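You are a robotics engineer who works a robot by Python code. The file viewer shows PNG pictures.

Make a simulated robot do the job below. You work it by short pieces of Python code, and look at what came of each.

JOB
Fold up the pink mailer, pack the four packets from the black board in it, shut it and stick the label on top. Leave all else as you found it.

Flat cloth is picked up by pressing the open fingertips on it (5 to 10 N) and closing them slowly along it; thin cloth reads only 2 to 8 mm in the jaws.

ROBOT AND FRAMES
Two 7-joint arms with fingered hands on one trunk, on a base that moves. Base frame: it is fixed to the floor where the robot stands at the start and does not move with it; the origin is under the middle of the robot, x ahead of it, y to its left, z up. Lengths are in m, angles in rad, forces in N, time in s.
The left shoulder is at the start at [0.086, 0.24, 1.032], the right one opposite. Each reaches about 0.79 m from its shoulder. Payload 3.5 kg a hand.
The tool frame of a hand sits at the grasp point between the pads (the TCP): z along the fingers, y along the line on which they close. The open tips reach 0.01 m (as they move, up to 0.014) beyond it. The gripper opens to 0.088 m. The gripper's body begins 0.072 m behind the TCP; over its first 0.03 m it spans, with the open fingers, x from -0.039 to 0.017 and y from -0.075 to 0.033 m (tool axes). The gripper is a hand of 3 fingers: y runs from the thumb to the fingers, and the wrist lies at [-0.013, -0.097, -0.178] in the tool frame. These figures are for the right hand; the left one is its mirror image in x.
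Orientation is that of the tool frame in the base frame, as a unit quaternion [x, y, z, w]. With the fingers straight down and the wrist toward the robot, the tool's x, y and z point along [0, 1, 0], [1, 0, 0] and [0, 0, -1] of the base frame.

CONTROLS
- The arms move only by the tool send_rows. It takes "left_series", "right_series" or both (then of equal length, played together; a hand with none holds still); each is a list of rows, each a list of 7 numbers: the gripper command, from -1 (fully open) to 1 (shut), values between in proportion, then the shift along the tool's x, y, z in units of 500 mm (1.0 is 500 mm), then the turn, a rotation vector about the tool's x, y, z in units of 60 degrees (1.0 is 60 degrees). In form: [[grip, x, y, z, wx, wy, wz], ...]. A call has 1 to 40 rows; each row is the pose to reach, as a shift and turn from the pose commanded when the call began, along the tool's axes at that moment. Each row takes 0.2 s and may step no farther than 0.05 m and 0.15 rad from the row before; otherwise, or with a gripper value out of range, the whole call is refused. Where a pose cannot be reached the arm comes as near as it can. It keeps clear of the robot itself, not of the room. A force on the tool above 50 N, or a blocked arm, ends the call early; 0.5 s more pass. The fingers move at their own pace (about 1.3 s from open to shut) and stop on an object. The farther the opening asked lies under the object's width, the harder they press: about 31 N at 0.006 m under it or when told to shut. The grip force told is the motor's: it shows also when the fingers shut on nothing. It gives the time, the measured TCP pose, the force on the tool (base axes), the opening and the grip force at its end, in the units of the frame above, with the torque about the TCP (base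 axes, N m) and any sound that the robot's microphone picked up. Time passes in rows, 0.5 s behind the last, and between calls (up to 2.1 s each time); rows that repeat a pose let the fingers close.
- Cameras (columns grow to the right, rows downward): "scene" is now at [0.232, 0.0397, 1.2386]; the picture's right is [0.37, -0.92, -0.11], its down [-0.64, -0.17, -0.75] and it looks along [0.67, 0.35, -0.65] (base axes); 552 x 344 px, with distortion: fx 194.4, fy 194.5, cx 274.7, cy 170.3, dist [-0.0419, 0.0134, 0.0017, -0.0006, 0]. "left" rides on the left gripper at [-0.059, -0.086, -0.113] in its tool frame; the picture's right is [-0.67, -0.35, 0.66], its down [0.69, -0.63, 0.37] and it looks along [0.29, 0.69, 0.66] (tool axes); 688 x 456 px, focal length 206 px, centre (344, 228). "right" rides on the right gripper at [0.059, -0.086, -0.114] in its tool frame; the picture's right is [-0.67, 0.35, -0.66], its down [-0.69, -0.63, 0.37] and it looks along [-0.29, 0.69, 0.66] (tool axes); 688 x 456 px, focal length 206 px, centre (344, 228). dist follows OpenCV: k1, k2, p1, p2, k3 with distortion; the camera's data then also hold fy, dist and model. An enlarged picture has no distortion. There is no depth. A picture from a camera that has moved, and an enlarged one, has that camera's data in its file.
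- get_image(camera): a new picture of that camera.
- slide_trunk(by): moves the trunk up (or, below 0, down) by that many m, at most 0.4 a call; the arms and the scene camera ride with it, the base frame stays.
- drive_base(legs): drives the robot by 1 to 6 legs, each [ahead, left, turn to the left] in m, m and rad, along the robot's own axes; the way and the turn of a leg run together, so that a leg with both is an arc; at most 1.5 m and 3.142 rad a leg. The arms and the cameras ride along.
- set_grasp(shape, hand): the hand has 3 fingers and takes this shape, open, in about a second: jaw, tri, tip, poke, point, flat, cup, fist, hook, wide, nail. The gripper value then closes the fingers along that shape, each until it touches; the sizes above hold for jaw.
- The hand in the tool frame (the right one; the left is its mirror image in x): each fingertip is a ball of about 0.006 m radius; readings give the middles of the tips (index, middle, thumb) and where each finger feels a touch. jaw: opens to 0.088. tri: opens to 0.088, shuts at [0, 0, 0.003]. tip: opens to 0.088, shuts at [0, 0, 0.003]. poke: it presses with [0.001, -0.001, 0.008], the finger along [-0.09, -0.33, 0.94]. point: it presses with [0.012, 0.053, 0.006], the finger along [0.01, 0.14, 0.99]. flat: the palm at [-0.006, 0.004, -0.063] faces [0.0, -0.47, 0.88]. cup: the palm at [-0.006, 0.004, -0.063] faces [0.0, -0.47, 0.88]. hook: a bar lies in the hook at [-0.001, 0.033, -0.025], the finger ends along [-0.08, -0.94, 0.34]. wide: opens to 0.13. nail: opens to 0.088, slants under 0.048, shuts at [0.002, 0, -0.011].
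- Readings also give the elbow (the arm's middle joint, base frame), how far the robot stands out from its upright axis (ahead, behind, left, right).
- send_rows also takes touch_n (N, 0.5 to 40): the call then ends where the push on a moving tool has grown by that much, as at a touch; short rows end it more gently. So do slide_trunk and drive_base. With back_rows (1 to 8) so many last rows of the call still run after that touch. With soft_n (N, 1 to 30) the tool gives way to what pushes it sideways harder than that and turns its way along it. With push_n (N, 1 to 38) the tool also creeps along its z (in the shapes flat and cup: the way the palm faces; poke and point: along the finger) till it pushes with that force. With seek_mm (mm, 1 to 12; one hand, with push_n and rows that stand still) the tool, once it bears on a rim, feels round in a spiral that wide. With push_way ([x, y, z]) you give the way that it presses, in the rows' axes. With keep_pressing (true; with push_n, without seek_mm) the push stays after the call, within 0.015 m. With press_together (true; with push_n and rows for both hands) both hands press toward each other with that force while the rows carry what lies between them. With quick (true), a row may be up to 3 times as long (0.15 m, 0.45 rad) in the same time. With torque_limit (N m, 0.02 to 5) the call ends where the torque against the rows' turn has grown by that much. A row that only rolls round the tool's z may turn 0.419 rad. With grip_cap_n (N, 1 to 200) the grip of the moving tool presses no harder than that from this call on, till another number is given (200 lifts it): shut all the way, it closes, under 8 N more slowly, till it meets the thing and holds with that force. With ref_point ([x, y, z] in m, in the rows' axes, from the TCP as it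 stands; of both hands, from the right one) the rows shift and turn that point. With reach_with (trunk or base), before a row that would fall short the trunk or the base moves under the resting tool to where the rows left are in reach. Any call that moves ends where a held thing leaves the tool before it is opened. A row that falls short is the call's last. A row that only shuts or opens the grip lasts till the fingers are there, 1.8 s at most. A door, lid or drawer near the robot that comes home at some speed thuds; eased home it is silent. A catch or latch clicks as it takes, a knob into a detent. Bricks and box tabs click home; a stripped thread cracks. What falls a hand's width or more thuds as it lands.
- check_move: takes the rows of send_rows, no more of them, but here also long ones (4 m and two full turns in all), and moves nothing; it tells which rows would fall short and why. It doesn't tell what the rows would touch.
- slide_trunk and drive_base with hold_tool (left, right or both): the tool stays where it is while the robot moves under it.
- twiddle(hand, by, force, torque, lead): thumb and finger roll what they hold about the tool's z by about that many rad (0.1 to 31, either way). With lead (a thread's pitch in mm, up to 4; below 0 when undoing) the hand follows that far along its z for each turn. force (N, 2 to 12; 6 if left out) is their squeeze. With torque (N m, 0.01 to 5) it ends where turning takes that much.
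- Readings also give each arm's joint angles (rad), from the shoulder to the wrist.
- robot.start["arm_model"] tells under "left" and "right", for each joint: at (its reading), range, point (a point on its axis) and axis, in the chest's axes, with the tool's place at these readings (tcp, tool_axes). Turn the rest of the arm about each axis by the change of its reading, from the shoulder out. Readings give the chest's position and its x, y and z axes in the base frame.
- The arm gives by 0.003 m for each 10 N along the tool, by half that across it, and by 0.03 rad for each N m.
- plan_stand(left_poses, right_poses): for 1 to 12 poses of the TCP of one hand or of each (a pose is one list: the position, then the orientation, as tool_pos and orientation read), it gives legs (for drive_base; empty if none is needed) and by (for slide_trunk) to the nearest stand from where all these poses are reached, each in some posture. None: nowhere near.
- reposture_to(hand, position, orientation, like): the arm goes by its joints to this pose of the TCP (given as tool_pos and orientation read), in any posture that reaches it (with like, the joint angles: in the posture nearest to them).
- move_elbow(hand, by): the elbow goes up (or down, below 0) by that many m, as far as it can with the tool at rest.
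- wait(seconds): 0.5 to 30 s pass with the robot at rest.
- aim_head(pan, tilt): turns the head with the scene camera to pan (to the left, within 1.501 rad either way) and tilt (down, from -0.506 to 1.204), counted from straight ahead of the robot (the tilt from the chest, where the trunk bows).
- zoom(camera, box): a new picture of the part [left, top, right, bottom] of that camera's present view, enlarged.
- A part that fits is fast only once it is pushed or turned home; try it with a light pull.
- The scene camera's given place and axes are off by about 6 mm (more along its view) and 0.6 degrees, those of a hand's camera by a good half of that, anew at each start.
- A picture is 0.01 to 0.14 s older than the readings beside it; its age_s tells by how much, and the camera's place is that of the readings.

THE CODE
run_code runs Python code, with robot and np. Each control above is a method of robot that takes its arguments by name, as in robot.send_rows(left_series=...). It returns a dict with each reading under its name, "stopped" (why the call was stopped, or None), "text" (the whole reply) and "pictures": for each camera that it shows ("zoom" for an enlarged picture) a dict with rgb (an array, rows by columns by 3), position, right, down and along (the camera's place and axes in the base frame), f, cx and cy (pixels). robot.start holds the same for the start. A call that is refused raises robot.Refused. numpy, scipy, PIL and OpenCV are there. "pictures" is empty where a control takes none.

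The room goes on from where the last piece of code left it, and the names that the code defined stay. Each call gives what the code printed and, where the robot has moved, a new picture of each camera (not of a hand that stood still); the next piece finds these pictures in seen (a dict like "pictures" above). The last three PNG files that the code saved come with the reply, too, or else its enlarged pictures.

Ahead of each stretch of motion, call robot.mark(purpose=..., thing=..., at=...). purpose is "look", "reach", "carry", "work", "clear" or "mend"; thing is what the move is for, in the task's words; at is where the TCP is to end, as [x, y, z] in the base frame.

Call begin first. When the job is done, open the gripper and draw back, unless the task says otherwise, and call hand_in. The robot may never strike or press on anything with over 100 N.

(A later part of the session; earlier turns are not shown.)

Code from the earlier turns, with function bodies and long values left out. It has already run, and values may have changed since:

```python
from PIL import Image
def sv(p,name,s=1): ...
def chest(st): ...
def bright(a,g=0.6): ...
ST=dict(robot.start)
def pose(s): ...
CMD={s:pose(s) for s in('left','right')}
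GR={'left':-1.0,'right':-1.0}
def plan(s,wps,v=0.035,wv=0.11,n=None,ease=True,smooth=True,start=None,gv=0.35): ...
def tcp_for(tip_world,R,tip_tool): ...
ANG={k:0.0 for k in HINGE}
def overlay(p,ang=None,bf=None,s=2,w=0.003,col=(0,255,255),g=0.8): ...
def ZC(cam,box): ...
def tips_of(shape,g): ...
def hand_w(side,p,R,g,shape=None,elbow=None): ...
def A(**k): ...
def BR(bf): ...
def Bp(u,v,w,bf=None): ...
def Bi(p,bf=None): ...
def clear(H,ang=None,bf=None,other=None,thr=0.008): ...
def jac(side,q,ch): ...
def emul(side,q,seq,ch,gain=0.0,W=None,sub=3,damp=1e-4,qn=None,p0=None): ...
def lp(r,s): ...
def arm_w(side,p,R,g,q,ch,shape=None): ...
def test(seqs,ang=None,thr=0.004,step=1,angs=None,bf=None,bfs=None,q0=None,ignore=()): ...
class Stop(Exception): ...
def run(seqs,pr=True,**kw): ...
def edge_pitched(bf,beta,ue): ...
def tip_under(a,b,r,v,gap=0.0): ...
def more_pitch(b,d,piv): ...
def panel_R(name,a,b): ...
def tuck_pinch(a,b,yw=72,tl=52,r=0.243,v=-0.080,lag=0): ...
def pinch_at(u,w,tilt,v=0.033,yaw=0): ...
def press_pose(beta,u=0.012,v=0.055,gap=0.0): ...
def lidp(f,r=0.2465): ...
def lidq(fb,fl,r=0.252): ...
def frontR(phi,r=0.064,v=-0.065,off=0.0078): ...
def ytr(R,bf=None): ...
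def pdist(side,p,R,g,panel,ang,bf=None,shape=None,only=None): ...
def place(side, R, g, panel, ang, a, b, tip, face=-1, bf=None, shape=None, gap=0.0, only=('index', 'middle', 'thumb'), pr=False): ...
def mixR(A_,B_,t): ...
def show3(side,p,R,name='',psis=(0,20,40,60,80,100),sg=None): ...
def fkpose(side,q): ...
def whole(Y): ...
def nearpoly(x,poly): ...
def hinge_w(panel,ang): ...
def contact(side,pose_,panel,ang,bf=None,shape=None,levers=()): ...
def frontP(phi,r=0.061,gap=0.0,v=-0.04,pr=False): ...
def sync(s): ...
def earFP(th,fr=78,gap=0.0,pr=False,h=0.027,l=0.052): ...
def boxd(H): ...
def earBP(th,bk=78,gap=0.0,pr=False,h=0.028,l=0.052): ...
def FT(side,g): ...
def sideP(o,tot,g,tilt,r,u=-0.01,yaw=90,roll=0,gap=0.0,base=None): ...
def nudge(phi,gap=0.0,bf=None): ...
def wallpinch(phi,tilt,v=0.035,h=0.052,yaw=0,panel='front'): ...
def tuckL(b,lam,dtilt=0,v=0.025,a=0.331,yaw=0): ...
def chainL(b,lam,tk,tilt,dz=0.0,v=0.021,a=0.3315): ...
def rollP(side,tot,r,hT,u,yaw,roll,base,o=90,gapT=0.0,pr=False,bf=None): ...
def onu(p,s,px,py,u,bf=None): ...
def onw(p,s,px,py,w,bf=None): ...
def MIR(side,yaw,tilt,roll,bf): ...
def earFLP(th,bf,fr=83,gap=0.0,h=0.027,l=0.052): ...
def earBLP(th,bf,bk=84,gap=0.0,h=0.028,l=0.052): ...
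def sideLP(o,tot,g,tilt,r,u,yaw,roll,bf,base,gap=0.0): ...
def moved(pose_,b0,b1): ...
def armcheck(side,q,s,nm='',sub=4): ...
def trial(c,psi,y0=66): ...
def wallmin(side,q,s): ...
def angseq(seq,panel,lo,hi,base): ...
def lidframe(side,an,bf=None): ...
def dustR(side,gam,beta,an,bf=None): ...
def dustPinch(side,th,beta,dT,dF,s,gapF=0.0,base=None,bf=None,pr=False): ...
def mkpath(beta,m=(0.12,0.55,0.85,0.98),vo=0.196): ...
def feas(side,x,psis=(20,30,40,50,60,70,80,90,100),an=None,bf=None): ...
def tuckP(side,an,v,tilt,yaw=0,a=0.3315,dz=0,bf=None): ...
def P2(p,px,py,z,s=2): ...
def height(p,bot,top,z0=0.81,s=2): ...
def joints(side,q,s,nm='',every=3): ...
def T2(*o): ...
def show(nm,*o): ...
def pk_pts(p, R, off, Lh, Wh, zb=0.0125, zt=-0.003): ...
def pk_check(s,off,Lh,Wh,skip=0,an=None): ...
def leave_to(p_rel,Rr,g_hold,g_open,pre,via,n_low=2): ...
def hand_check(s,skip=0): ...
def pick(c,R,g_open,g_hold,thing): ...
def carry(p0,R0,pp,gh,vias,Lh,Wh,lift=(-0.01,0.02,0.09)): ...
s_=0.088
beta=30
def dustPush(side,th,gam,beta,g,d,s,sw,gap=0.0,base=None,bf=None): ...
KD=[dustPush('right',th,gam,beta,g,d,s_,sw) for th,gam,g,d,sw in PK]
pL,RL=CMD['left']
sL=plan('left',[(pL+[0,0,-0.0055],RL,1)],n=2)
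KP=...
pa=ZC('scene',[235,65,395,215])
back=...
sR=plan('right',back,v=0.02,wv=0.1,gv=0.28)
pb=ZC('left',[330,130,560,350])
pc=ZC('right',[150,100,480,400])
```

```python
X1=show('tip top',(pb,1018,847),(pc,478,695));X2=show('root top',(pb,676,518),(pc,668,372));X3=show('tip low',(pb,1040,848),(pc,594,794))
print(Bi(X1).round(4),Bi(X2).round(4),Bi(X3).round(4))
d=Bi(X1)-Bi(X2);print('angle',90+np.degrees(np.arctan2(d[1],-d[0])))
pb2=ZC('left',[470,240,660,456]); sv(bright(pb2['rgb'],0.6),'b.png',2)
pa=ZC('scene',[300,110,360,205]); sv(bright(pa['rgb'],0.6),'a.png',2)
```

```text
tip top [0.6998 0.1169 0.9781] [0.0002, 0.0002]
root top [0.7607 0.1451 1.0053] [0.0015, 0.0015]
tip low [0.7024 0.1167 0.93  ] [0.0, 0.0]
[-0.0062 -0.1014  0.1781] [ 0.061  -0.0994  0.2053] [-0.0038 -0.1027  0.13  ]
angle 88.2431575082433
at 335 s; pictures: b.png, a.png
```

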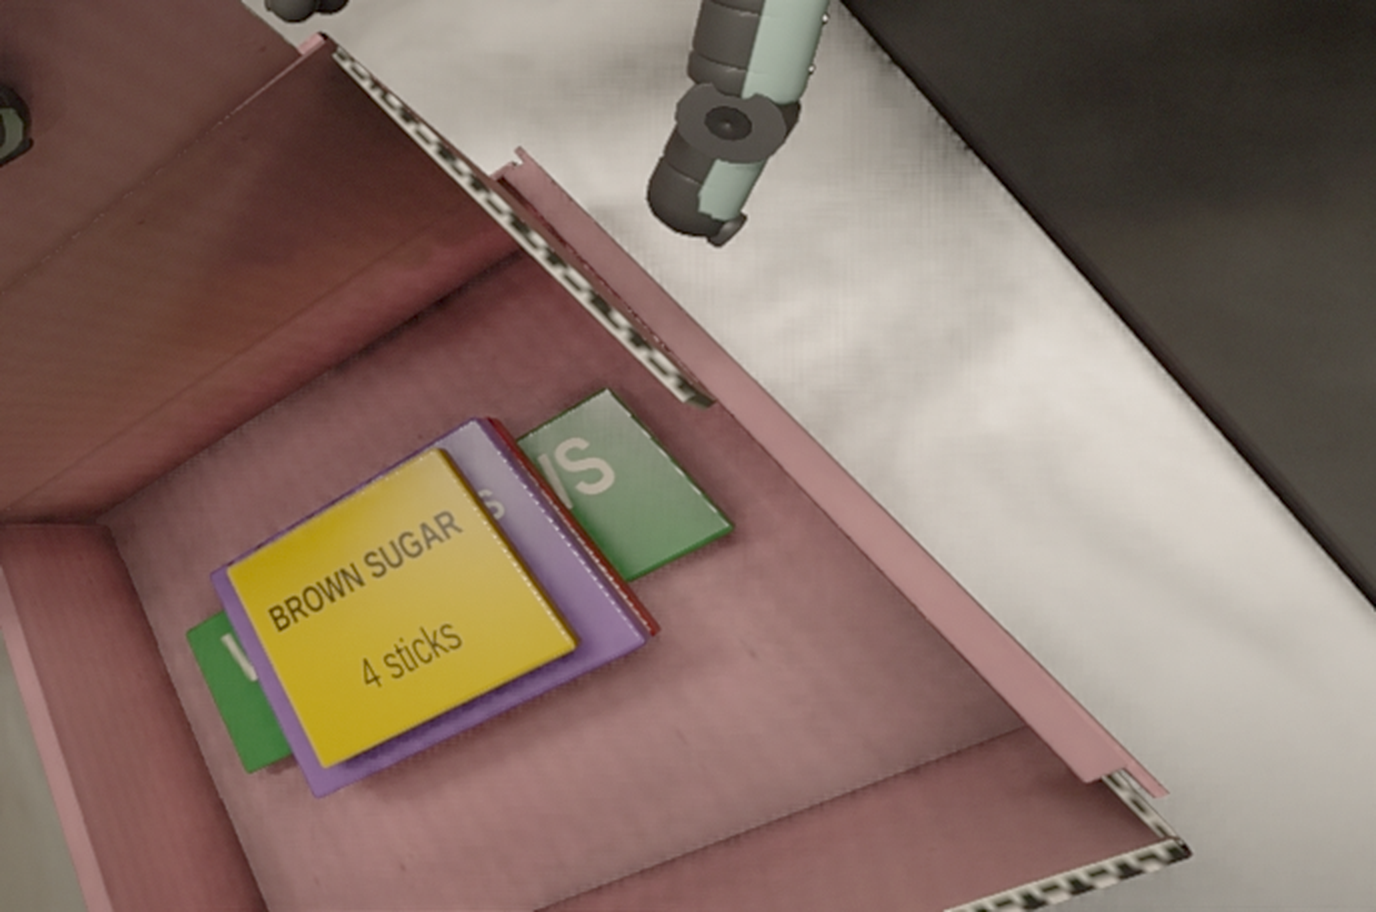

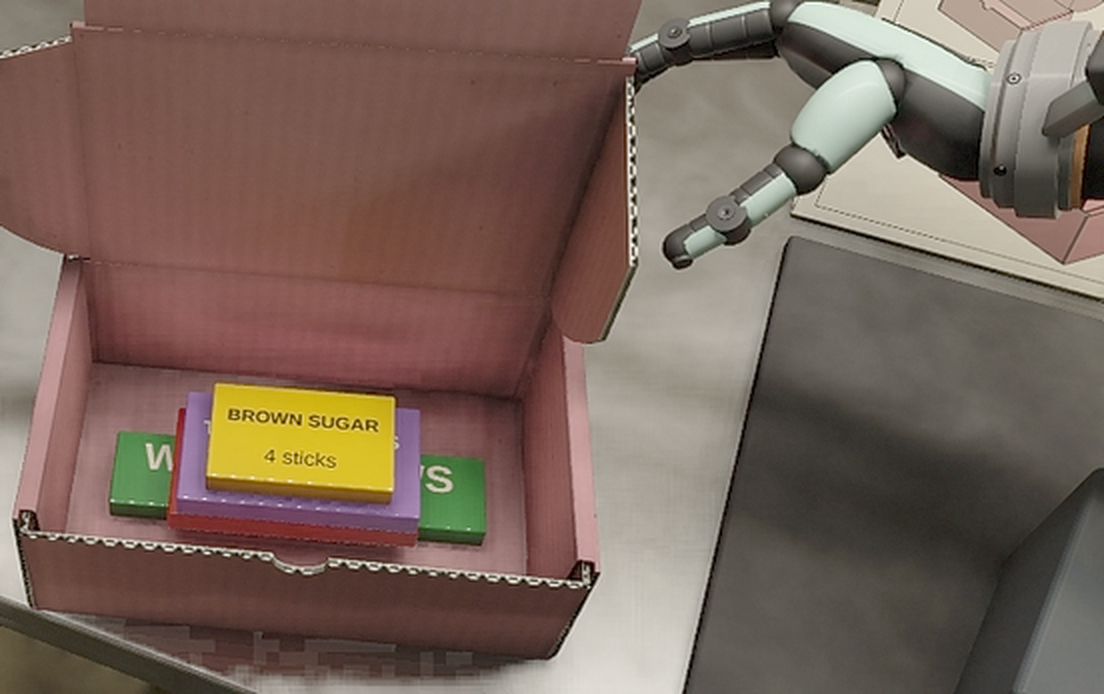

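```python
print('cam',Bi(np.array(pb2['position'])).round(4))
for w in(0.080,0.082):
    print('strip inner edge',[Bi(P2(pb2,*q,0.8+w)).round(4) for q in[(502,176),(722,407),(1087,781)]],'outer',[Bi(P2(pb2,*q,0.8+w)).round(4) for q in[(520,148),(1168,796)]])
print('flap low tip outer/inner',Bi(P2(pb2,715,402,0.93)).round(4),Bi(P2(pb2,705,408,0.93)).round(4))
print('flap top tip outer/inner',Bi(P2(pb2,695,393,0.978)).round(4),Bi(P2(pb2,684,402,0.978)).round(4))
print('flap root outer/inner',Bi(P2(pb2,343,45,1.005)).round(4),Bi(P2(pb2,333,55,1.005)).round(4))
```

```text
cam [-0.024  -0.1084  0.375 ]
strip inner edge [array([ 0.0641, -0.1041,  0.08  ]), array([-0.002 , -0.1025,  0.08  ]), array([-0.0689, -0.1019,  0.08  ])] outer [array([ 0.0673, -0.1131,  0.08  ]), array([-0.0733, -0.1098,  0.08  ])]
strip inner edge [array([ 0.0635, -0.1041,  0.082 ]), array([-0.0022, -0.1025,  0.082 ]), array([-0.0686, -0.102 ,  0.082 ])] outer [array([ 0.0667, -0.1131,  0.082 ]), array([-0.073 , -0.1097,  0.082 ])]
flap low tip outer/inner [-0.0046 -0.1032  0.13  ] [-0.0046 -0.1011  0.13  ]
flap top tip outer/inner [-0.0063 -0.103   0.178 ] [-0.0066 -0.1008  0.178 ]
flap root outer/inner [ 0.0618 -0.1021  0.205 ] [ 0.0615 -0.0994  0.205 ]
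at 335 s; pictures: none, as the robot has not moved
```

```python
BF={'c':np.array([0.6648,0.2130,0.8]),'yaw':23.3};ANG.update(dustR=88,back=91.3,lid=0.3,tuck=-1,front=85);ch=chest(ST)
pa=ZC('scene',[235,65,395,215]); Image.fromarray(overlay(pa,s=2)).save('box.png')
pL,RL=CMD['left'];pm=pose('left')[0]
xl=dustPush('left',0.5,0,beta,-0.7,0.054,s_,0,gap=0.008)[0];print(Bi(xl[0]))
s0=[(pm+[0,0,-0.001],RL,0.9),(pm+[0,0,0.001],RL,0.55)]
GR['left']=0.55
s1=plan('left',[(pm+[0,0,0.02],RL,0.35),(Bp(0.072,-0.03,0.312),mixR(RL,xl[1],0.05),0.3),(Bp(0.095,0.08,0.312),mixR(RL,xl[1],0.4),0.2),(Bp(0.125,0.16,0.25),mixR(RL,xl[1],0.85),-0.3),(Bp(0.13,0.163,0.195),xl[1],-0.7),xl],start=s0[-1][:2],v=0.034)
GR['left']=1;sL=s0+s1
xt=tuckP('right',ANG,0.055,2);pR,RR=CMD['right'];print(Bi(pR),Bi(xt[0]))
sR=plan('right',[(Bp(0.056,-0.125,0.21),mixR(RR,xt[1],0.1),-0.55),(Bp(0.06,-0.115,0.285),mixR(RR,xt[1],0.4),-0.3),(Bp(0.064,-0.05,0.315),mixR(RR,xt[1],0.75),0),(xt[0]+BR(BF)@[0,-0.012,0.042],mixR(RR,xt[1],0.98),0.25),(xt[0]+[0,0,0.02],xt[1],0.25),(xt[0]+[0,0,0.001],xt[1],0.25)],v=0.03)
sR=[(pR,RR,GR['right'])]*6+sR+[(xt[0]+[0,0,0.001],xt[1],g) for g in(0.65,1,1)]
print(len(sL),len(sR))
Q=test({'left':sL,'right':sR},thr=0.012)
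joints('right',np.array(ST['right_joint angles']),sR);q=armcheck('left',np.array(ST['left_joint angles']),sL)
```

```text
[0.123  0.1573 0.1692]
[ 0.0605 -0.1194  0.1676] [0.0629 0.055  0.2669]
16 23
near: {'l:index2-tuck': (4, 0), 'l:middle2-tuck': (4, 0), 'l:thumb2-tuck': (-2, 0), 'l:thumb2-dustL': (8, 15), 'r:index2-tuck': (-2, 21), 'r:middle2-tuck': (-1, 21), 'r:thumb2-tuck': (-1, 21)}
  left n 16 end q [ 0.82  0.65 -0.47  1.44  1.66 -0.85  0.84] elbow [0.28 0.5  1.  ] limit margin 0.65 j 2 max dq 0.16 elb zmin 1.0
  right n 23 end q [ 1.77  0.67 -1.28  1.69  1.65 -1.85  2.08] elbow [ 0.67 -0.05  1.24] limit margin 0.57 j 4 max dq 0.2 elb zmin 1.05
 n 23 end [ 1.76  0.66 -1.28  1.69  1.65 -1.85  2.08] elb [ 0.67 -0.04  1.23] margin 0.57 j 4 dq 0.2 {'dispenser': 99, 'label': 95, 'board': 151, 'card': 101}
    [ 0.81  0.65 -0.47  1.43  1.67 -0.85  0.82] elb [0.28 0.5  1.  ] margin 0.66 2 wall (np.float64(0.023), 'forearm', 11) table 0.181 dq 0.16
at 335 s; pictures: box.png
```

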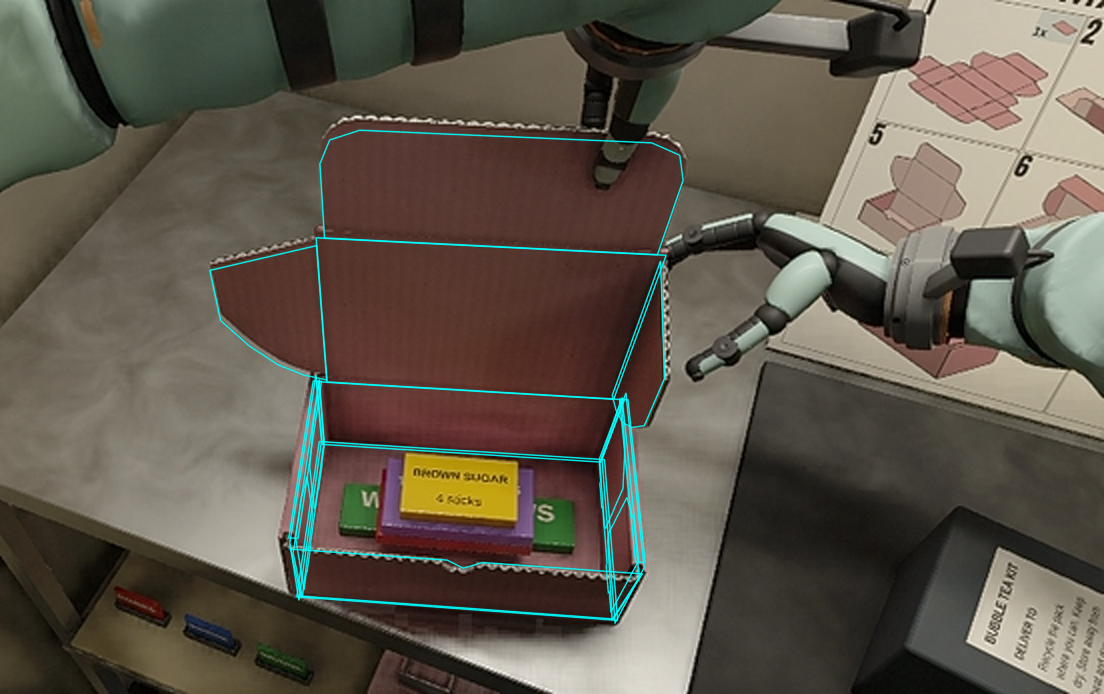

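```python
ANG.update(lid=-0.7,tuck=-1.5)
xl=dustPush('left',0.5,0,beta,-0.7,0.054,s_,0,gap=0.008)[0]
GR['left']=0.55
s1=plan('left',[(pm+[0,0,0.02],RL,0.35),(Bp(0.074,-0.03,0.312),mixR(RL,xl[1],0.05),0.3),(Bp(0.097,0.075,0.31),mixR(RL,xl[1],0.42),0.2),(Bp(0.127,0.15,0.245),mixR(RL,xl[1],0.87),-0.3),(Bp(0.131,0.159,0.195),xl[1],-0.7),xl],start=s0[-1][:2],v=0.032)
GR['left']=1;sL=s0+s1
xt=tuckP('right',ANG,0.055,2)
sR=plan('right',[(Bp(0.056,-0.125,0.21),mixR(RR,xt[1],0.1),-0.55),(Bp(0.06,-0.115,0.285),mixR(RR,xt[1],0.4),-0.3),(Bp(0.066,-0.05,0.315),mixR(RR,xt[1],0.75),0),(xt[0]+BR(BF)@[0,-0.012,0.042],mixR(RR,xt[1],0.98),0.25),(xt[0]+[0,0,0.02],xt[1],0.25),(xt[0]+[0,0,0.001],xt[1],0.25)],v=0.03)
sR=[(pR,RR,GR['right'])]*6+sR+[(xt[0]+[0,0,0.001],xt[1],g) for g in(0.65,1,1)]
Q=test({'left':sL,'right':sR},thr=0.008);q=armcheck('left',np.array(ST['left_joint angles']),sL)
robot.mark(purpose='reach',thing='left dust flap and lid of the pink mailer',at=xl[0].tolist())
r=run({'left':sL,'right':sR})
pa=ZC('scene',[215,65,375,215]); Image.fromarray(overlay(pa,s=2)).save('box.png')
pb=ZC('left',[250,80,688,456]); Image.fromarray(overlay(pb,s=2)).save('boxl.png')
```

```text
near: {'l:index2-tuck': (1, 0), 'l:middle2-tuck': (1, 0), 'l:thumb2-tuck': (2, 0), 'l:thumb2-dustL': (8, 15), 'r:index2-tuck': (-2, 21), 'r:middle2-tuck': (-2, 21), 'r:thumb2-tuck': (0, 21)}
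  left n 16 end q [ 0.83  0.65 -0.48  1.43  1.67 -0.86  0.85] elbow [0.28 0.5  1.  ] limit margin 0.65 j 2 max dq 0.16 elb zmin 1.0
  right n 23 end q [ 1.76  0.67 -1.28  1.68  1.65 -1.84  2.06] elbow [ 0.67 -0.05  1.24] limit margin 0.58 j 4 max dq 0.2 elb zmin 1.05
    [ 0.83  0.65 -0.48  1.42  1.68 -0.86  0.84] elb [0.28 0.5  1.  ] margin 0.66 2 wall (np.float64(0.028), 'forearm', 11) table 0.182 dq 0.16
t 342.1 stopped: None
  left [0.7189, 0.4072, 0.968] F [0.4, 0.1, 0.4] M [-0.01, 0.02, 0.01] w 0.077 0.1 elb [0.2795, 0.5075, 1.0059] q [0.84, 0.66, -0.5, 1.43, 1.67, -0.84, 0.84]
  right [0.7033, 0.2896, 1.0683] F [0.1, 0.0, -0.9] M [0.05, -0.01, -0.02] w 0.0 31.8 elb [0.6717, -0.0452, 1.2443] q [1.78, 0.68, -1.31, 1.7, 1.65, -1.83, 2.09]
  | left_mean force: [-0.22, 0.0, 0.12]
  | right_mean force: [0.01, 0.21, 0.23]
  | right_touch: [[0.0048, 0.0001, 0.0037], [-0.011, -0.0002, 0.0019], [0.0007, -0.0029, 0.0021]]
  | left joints allow a turn about the tool's z of: [1.222, -1.92]
  | right joints allow a turn about the tool's z of: [1.222, -2.618]
  | stops so far: 1
at 342 s; pictures: scene, right, left, box.png, boxl.png
```

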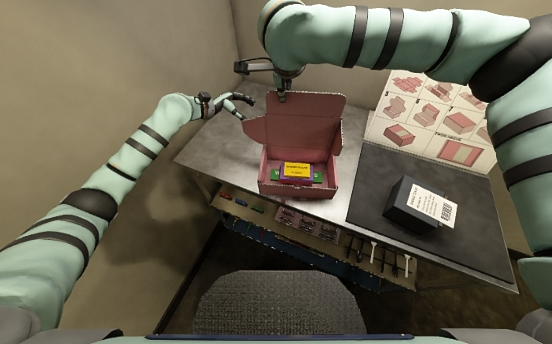

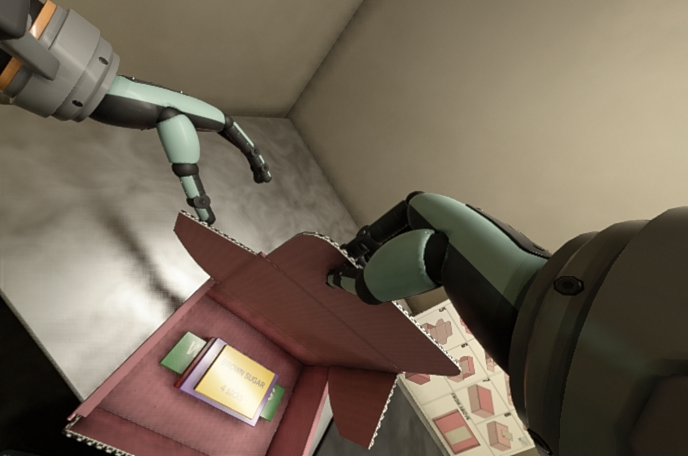

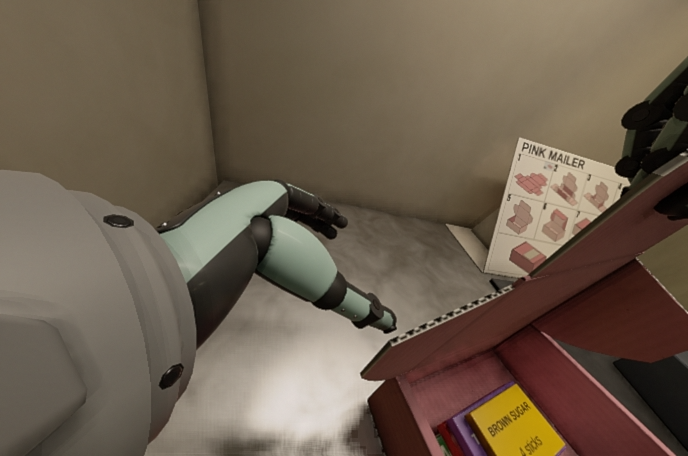

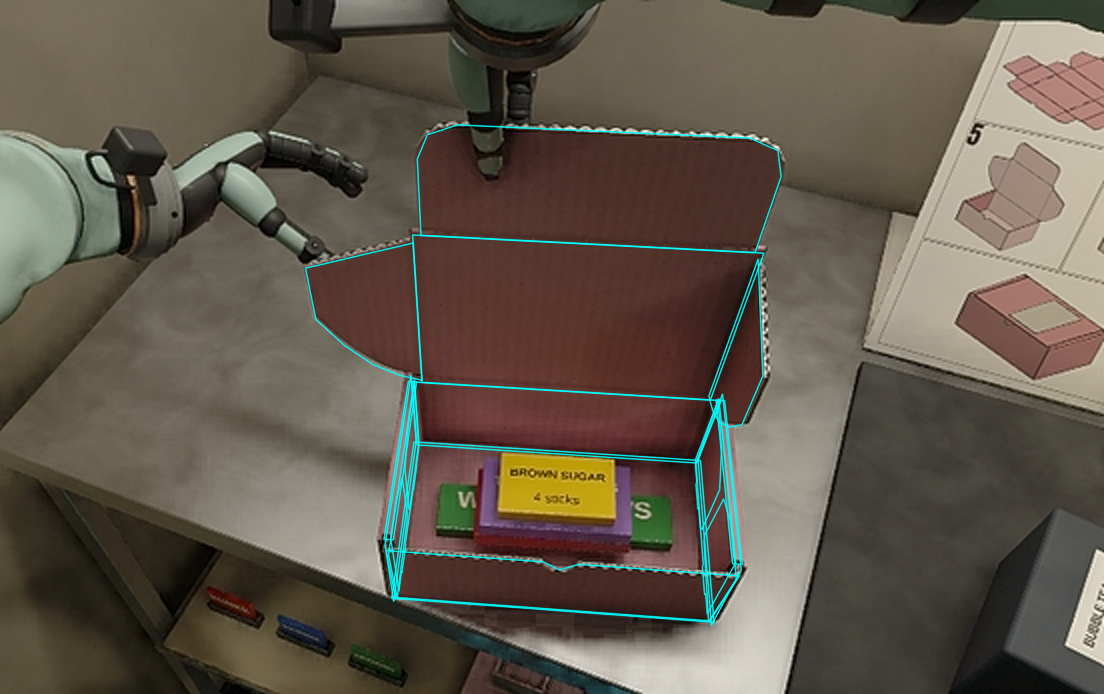

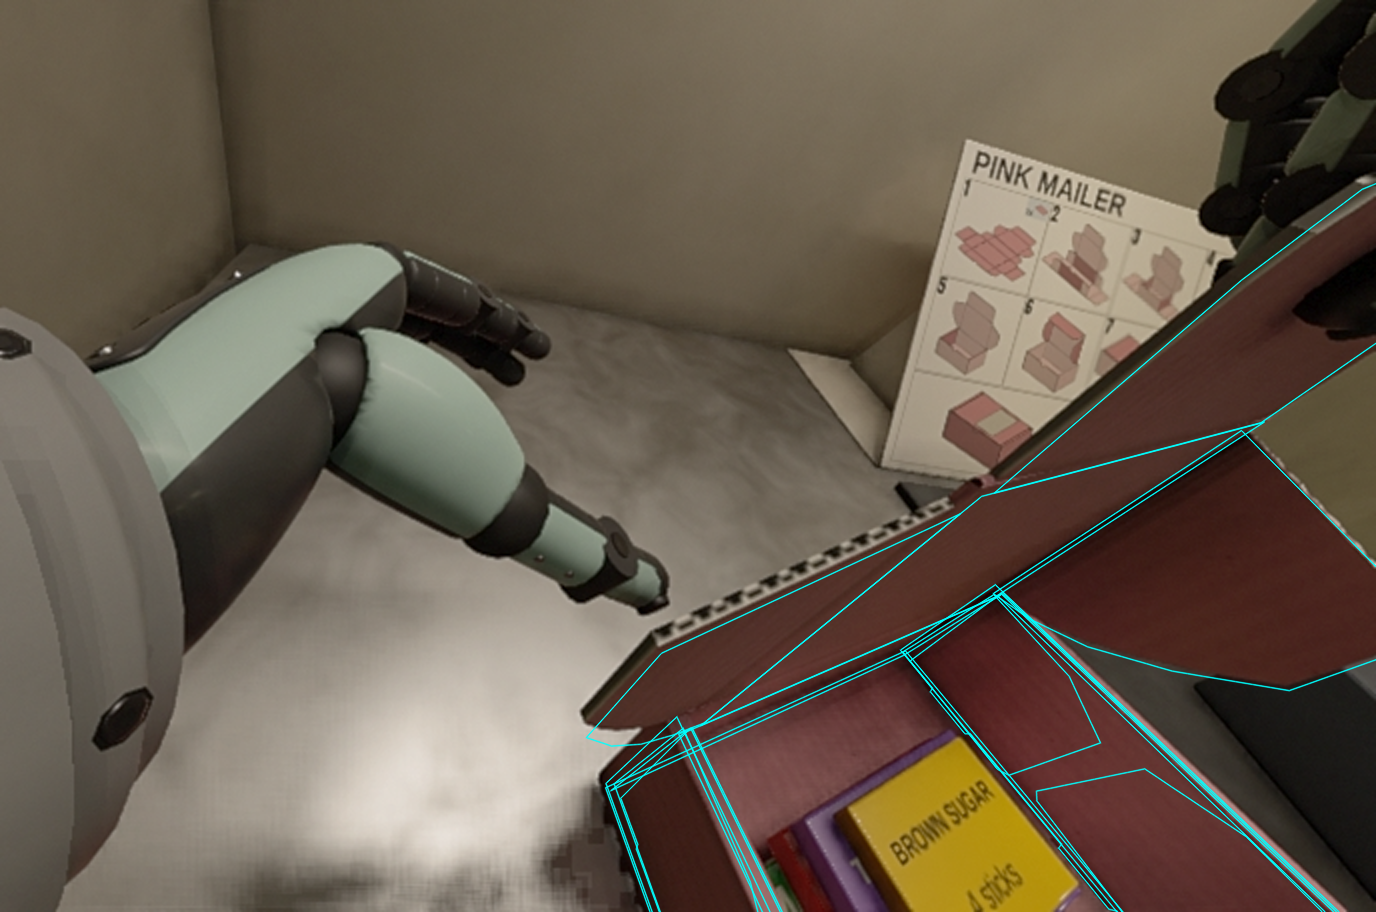

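```python
pR,RR=CMD['right']
sR=plan('right',[(pR+[0,0,-0.0055],RR,1)],n=2)
PK=[(-1.5,0,-0.7,0.054,0),(8,2,-0.7,0.054,2),(20,6,-0.7,0.054,2),(40,12,-0.7,0.053,2),(60,18,-0.7,0.052,1.5),(80,22,-0.6,0.051,1)]
KD=[dustPush('left',th,gam,beta,g,d,s_,sw) for th,gam,g,d,sw in PK]
KP=[dustPinch('left',th,beta,0.048,dF,s_,gp+0.001) for th,dF,gp in[(100,0.022,0.004),(120,0.03,0),(140,0.037,0),(153,0.04,0),(165,0.043,-0.001)]]
sL=plan('left',[KD[0][0]],n=2)+plan('left',[k[0] for k in KD[1:]+KP],v=0.013,wv=0.08,gv=0.2,start=KD[0][0][:2]);sL+=[sL[-1]];print(len(sL),sL[-1][2])
armcheck('left',np.array(ST['left_joint angles']),sL);test({'left':sL,'right':sR},thr=0.005,ignore=('dustL','r:'))
robot.mark(purpose='work',thing='left dust flap of the pink mailer',at=sL[-1][0].tolist())
r=run({'left':sL,'right':sR});print(ST['left_fingertips'])
ANG['dustL']=168
pc=ZC('right',[130,130,400,400]); Image.fromarray(overlay(pc,s=2)).save('boxr.png')
```

```text
19 0.6577104819494285
    [ 0.72  0.54 -0.56  1.78  1.09 -0.89  1.43] elb [0.27 0.47 0.96] margin 0.73 4 wall (np.float64(0.045), 'forearm', 3) table 0.178 dq 0.17
near: {'l:index2-lid': (0, 17), 'l:middle2-lid': (0, 17), 'l:palm-lid': (5, 17)}
  left n 19 end q [ 0.73  0.54 -0.57  1.79  1.07 -0.89  1.46] elbow [0.28 0.48 0.97] limit margin 0.72 j 4 max dq 0.17 elb zmin 0.97
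  right n 2 end q [ 1.77  0.68 -1.31  1.7   1.64 -1.82  2.08] elbow [ 0.68 -0.05  1.24] limit margin 0.81 j 4 max dq 0.01 elb zmin 1.24
t 347.1 stopped: None
  left [0.6982, 0.2951, 0.9682] F [5.0, 0.8, -0.2] M [0.0, 0.0, -0.01] w 0.0137 10.9 elb [0.2745, 0.4757, 0.9674] q [0.74, 0.53, -0.56, 1.78, 1.08, -0.89, 1.44]
  right [0.7021, 0.2888, 1.0667] F [-2.9, -1.2, 8.8] M [-0.01, 0.04, -0.05] w 0.0 30.9 elb [0.6698, -0.0441, 1.2426] q [1.78, 0.68, -1.31, 1.7, 1.64, -1.83, 2.09]
  | left_touch: [[-0.0046, 0.0006, 0.0028], [0.0089, 0.0022, 0.0026], [-0.0021, -0.011, 0.0009]]
  | right_touch: [[0.0044, 0.0001, 0.0029], [-0.0084, -0.0002, 0.0022], [-0.0016, -0.0034, 0.0022]]
  | left joints allow a turn about the tool's z of: [0.349, -1.396]
  | right joints allow a turn about the tool's z of: [1.222, -2.618]
  | stops so far: 1
  !! off right [-0.0021 -0.001   0.0042] 0.007
[[-0.0049, 0.0043, 0.002], [0.0089, 0.0054, 0.0029], [-0.0007, -0.0153, 0.0008]]
at 347 s; pictures: scene, left, boxr.png
```

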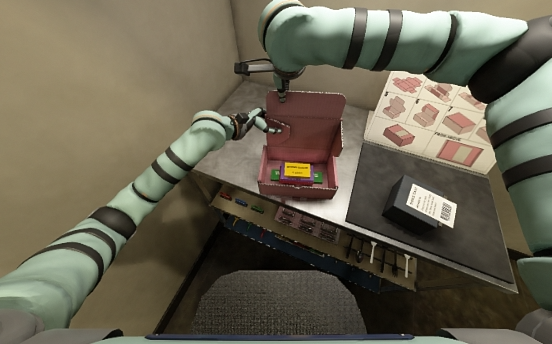

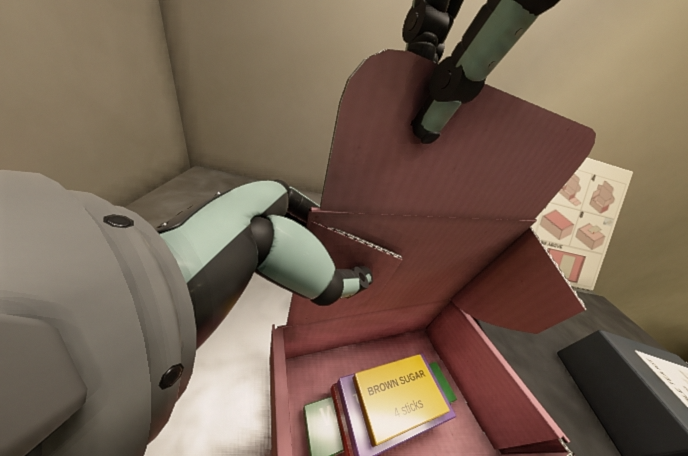

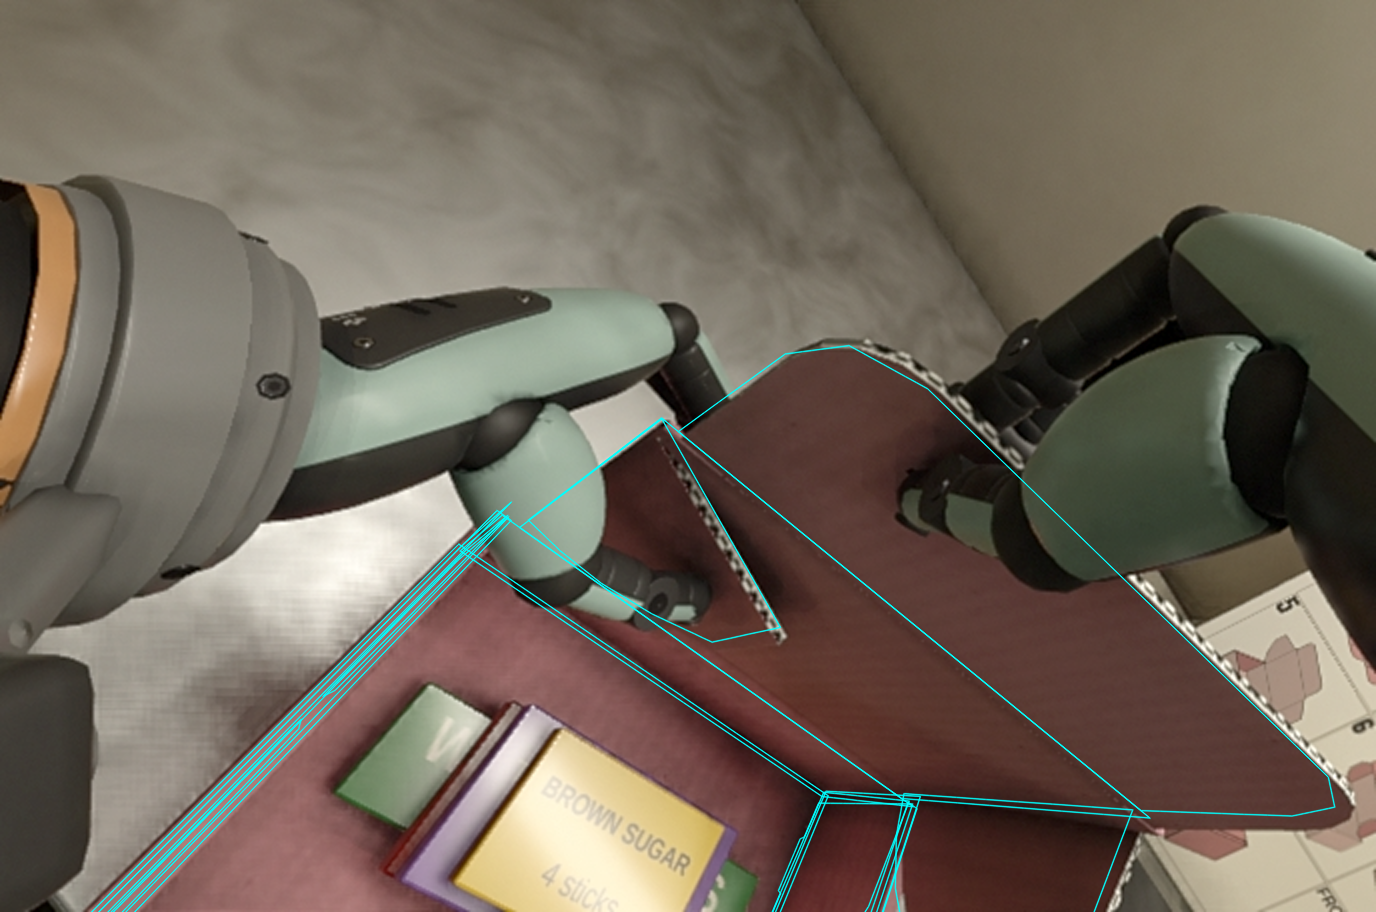

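```python
def cornerL(gap=0.001,w=0.058,beta=30,bf=None,ub=0.0705):
    F=Bp(ub+0.006+gap,0.082,w,bf);T=Bp(0.013,0.1235+gap,w,bf);d=Bi(F,bf)-Bi(T,bf);sp=np.linalg.norm(d);gam=np.degrees(np.arctan2(-d[1],d[0]))
    g=float(np.clip(1-2*(sp-0.013)/0.088,-1,1));R=dustR('left',gam,beta,A(back=90,lid=0),bf)
    I,M,Th=tips_of('jaw',g);return tcp_for(F,R,[0.002,(I[1]+M[1])/2+0.0015,0.003]),R,g
xc=cornerL();xc0=cornerL(0.008,0.085);print(Bi(xc[0]),xc[2],clear(hand_w('left',*xc),A(dustL=92),thr=0.01))
back=[dustPinch('left',142,beta,0.048,0.037,s_,0.003)[0],dustPinch('left',115,beta,0.048,0.028,s_,0.005)[0],dustPush('left',88,20,beta,-0.55,0.05,s_,0,gap=0.002)[0],dustPush('left',76,22,beta,-0.55,0.052,0.065,0,gap=0.004)[0],xc0,xc]
sL=plan('left',back,v=0.022,wv=0.1,gv=0.28);print(len(sL))
armcheck('left',np.array(ST['left_joint angles']),sL)
for x in sL: print(Bi(x[0]).round(3),round(x[2],2),clear(hand_w('left',*x),A(dustL=92),thr=0.006))
```

```text
[0.0456 0.1049 0.0612] -0.46007096980028583 {'index2-back': -1, 'middle2-back': 3, 'index2-lid': 8, 'thumb2-outL': 5, 'thumb2-earBL': 8}
12
    [ 0.85  0.44 -0.53  1.01  2.25 -1.35  0.17] elb [0.32 0.46 0.98] margin 0.59 5 wall (np.float64(0.056), 'forearm', 4) table 0.083 dq 0.21
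[0.059 0.062 0.168] 0.57 {'index2-lid': 1, 'middle2-lid': 1, 'palm-lid': 5, 'thumb1-dustL': -11, 'thumb2-dustL': 1, 'palm-dustL': 5}
[0.056 0.066 0.168] 0.34 {'index2-lid': 2, 'middle2-lid': 3, 'thumb1-dustL': -11, 'thumb2-dustL': -7}
[0.053 0.073 0.168] 0.1 {'index2-lid': 3, 'middle2-lid': 5, 'thumb1-dustL': -5, 'thumb2-dustL': -10}
[0.05  0.081 0.168] -0.1 {'index2-lid': 4, 'thumb2-dustL': -7}
[0.052 0.092 0.168] -0.35 {'thumb2-dustL': -7}
[0.055 0.102 0.166] -0.55 {}
[0.057 0.111 0.146] -0.55 {}
[0.054 0.111 0.126] -0.59 {}
[0.052 0.11  0.106] -0.64 {}
[0.049 0.108 0.086] -0.66 {'index2-lid': 6}
[0.046 0.106 0.068] -0.51 {'index2-back': 1, 'middle2-back': 5, 'index2-lid': 4}
[0.046 0.105 0.061] -0.46 {'index2-back': -1, 'middle2-back': 3, 'thumb2-outL': 5}
at 347 s; pictures: none, as the robot has not moved
```

```python
xc=cornerL(0.0035,0.056);xc0=cornerL(0.009,0.085)
sL=plan('left',back[:4]+[xc0,xc],v=0.022,wv=0.1,gv=0.28)
robot.mark(purpose='reach',thing='back wall of the pink mailer',at=xc[0].tolist())
r=run({'left':sL});ANG['dustL']=92
pc=ZC('right',[60,150,360,456]); Image.fromarray(overlay(pc,s=2)).save('boxr.png')
pb=ZC('left',[250,60,688,456]); Image.fromarray(overlay(pb,s=2)).save('boxl.png')
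pa=ZC('scene',[215,65,375,215]); Image.fromarray(overlay(pa,s=2)).save('box.png')
```

```text
t 350.2 stopped: None
  left [0.6687, 0.3309, 0.8592] F [2.1, 1.7, 0.4] M [0.0, 0.01, -0.04] w 0.0439 0.0 elb [0.324, 0.4545, 0.9826] q [0.87, 0.43, -0.54, 0.98, 2.27, -1.36, 0.15]
  right [0.7034, 0.2886, 1.0669] F [0.2, 0.4, 9.2] M [0.01, -0.01, 0.02] w 0.0 31.3 elb [0.6698, -0.0441, 1.2426] q [1.78, 0.68, -1.31, 1.7, 1.64, -1.83, 2.09]
  | left_touch: [[-0.0053, 0.0304, 0.006], -, [-0.001, -0.0229, 0.0084]]
  | right_touch: [[0.005, -0.0001, 0.0034], [-0.0078, -0.0006, 0.002], [-0.0007, -0.0033, 0.0018]]
  | left joints allow a turn about the tool's z of: [0.524, -1.92]
  | stops so far: 1
at 350 s; pictures: scene, left, boxr.png, boxl.png, box.png
```

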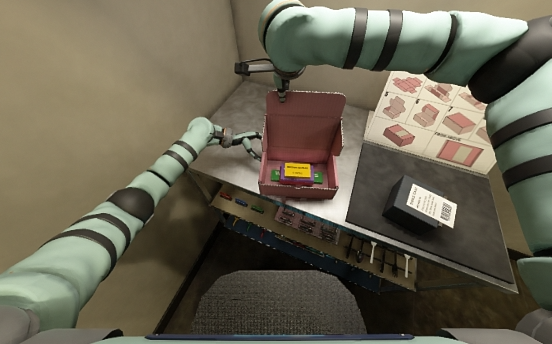

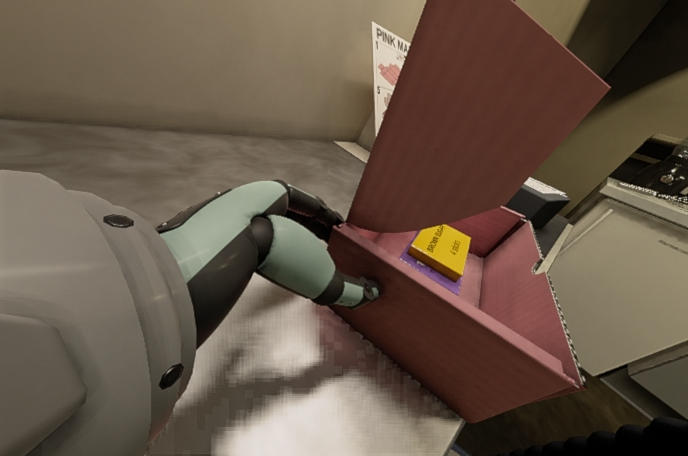

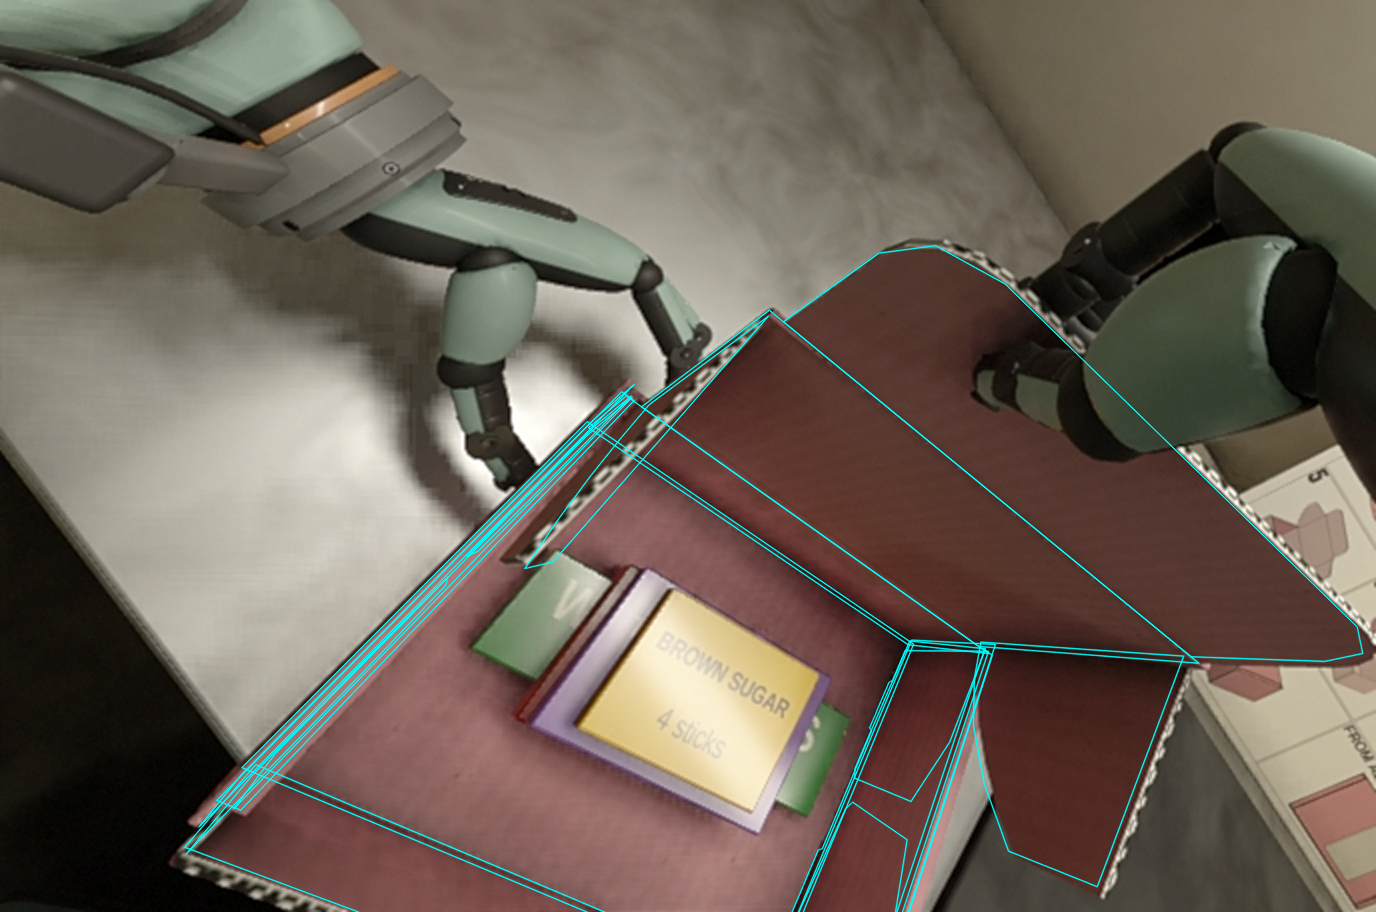

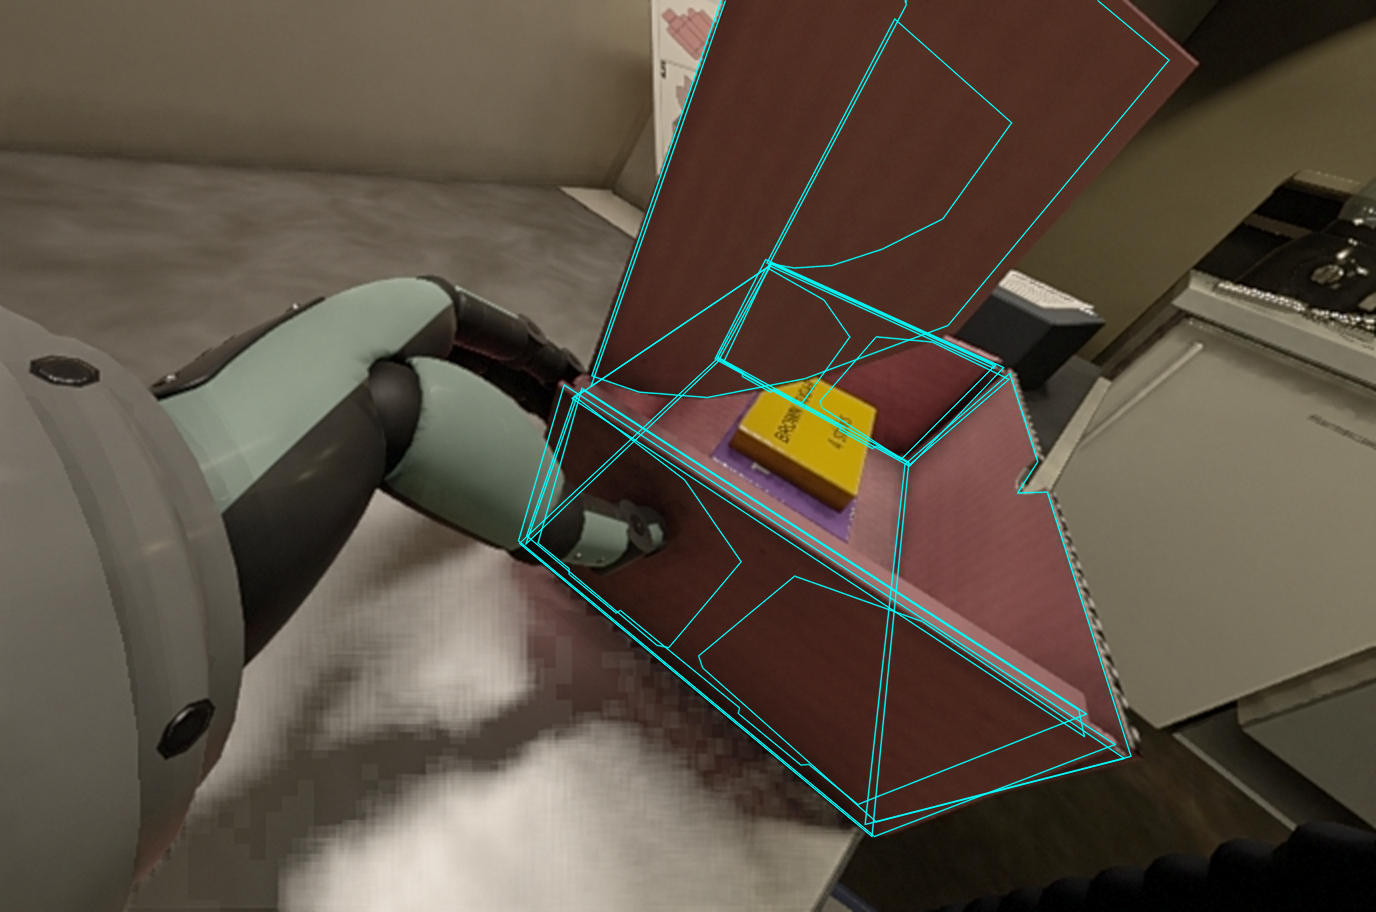

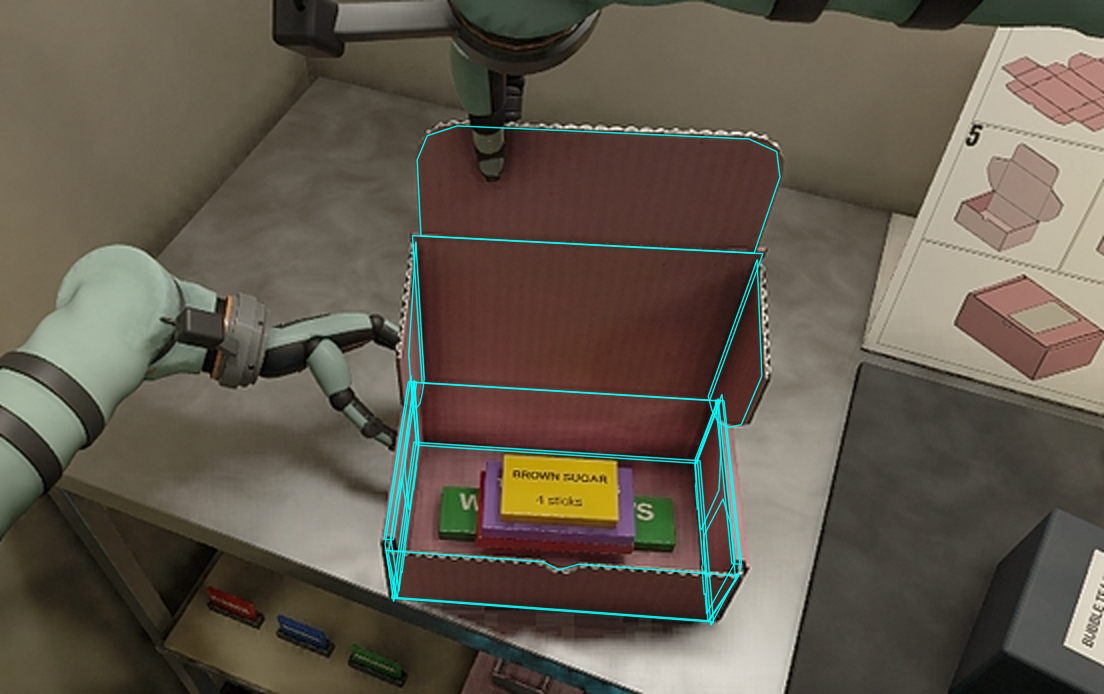

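```python
print(GR,xc[2],[round(x[2],2) for x in sL]);print(ST['left_fingertips'],ST['left_grip_width'])
p,R=pose('left');print([Bi(p+R@np.array(t)).round(4) for t in ST['left_fingertips']],Bi(p).round(4),Bi(CMD['left'][0]).round(4))
sv(bright(pb['rgb'],0.7),'b.png',2);sv(bright(pc['rgb'],0.7),'c.png',2)
```

```text
{'left': np.float64(-0.5388489794528222), 'right': np.float64(1.0)} -0.5388489794528222 [np.float64(0.57), np.float64(0.33), np.float64(0.1), np.float64(-0.11), np.float64(-0.36), np.float64(-0.55), np.float64(-0.55), np.float64(-0.61), np.float64(-0.67), np.float64(-0.69), np.float64(-0.58), np.float64(-0.54)]
[[-0.0053, 0.0324, 0.0033], [0.009, 0.031, 0.0029], [0.0009, -0.0228, 0.0046]] 0.0439
[array([0.074 , 0.084 , 0.0623]), array([0.077 , 0.091 , 0.0501]), array([0.0294, 0.1166, 0.056 ])] [0.0502 0.1067 0.0592] [0.0469 0.1062 0.0592]
at 350 s; pictures: b.png, c.png
```

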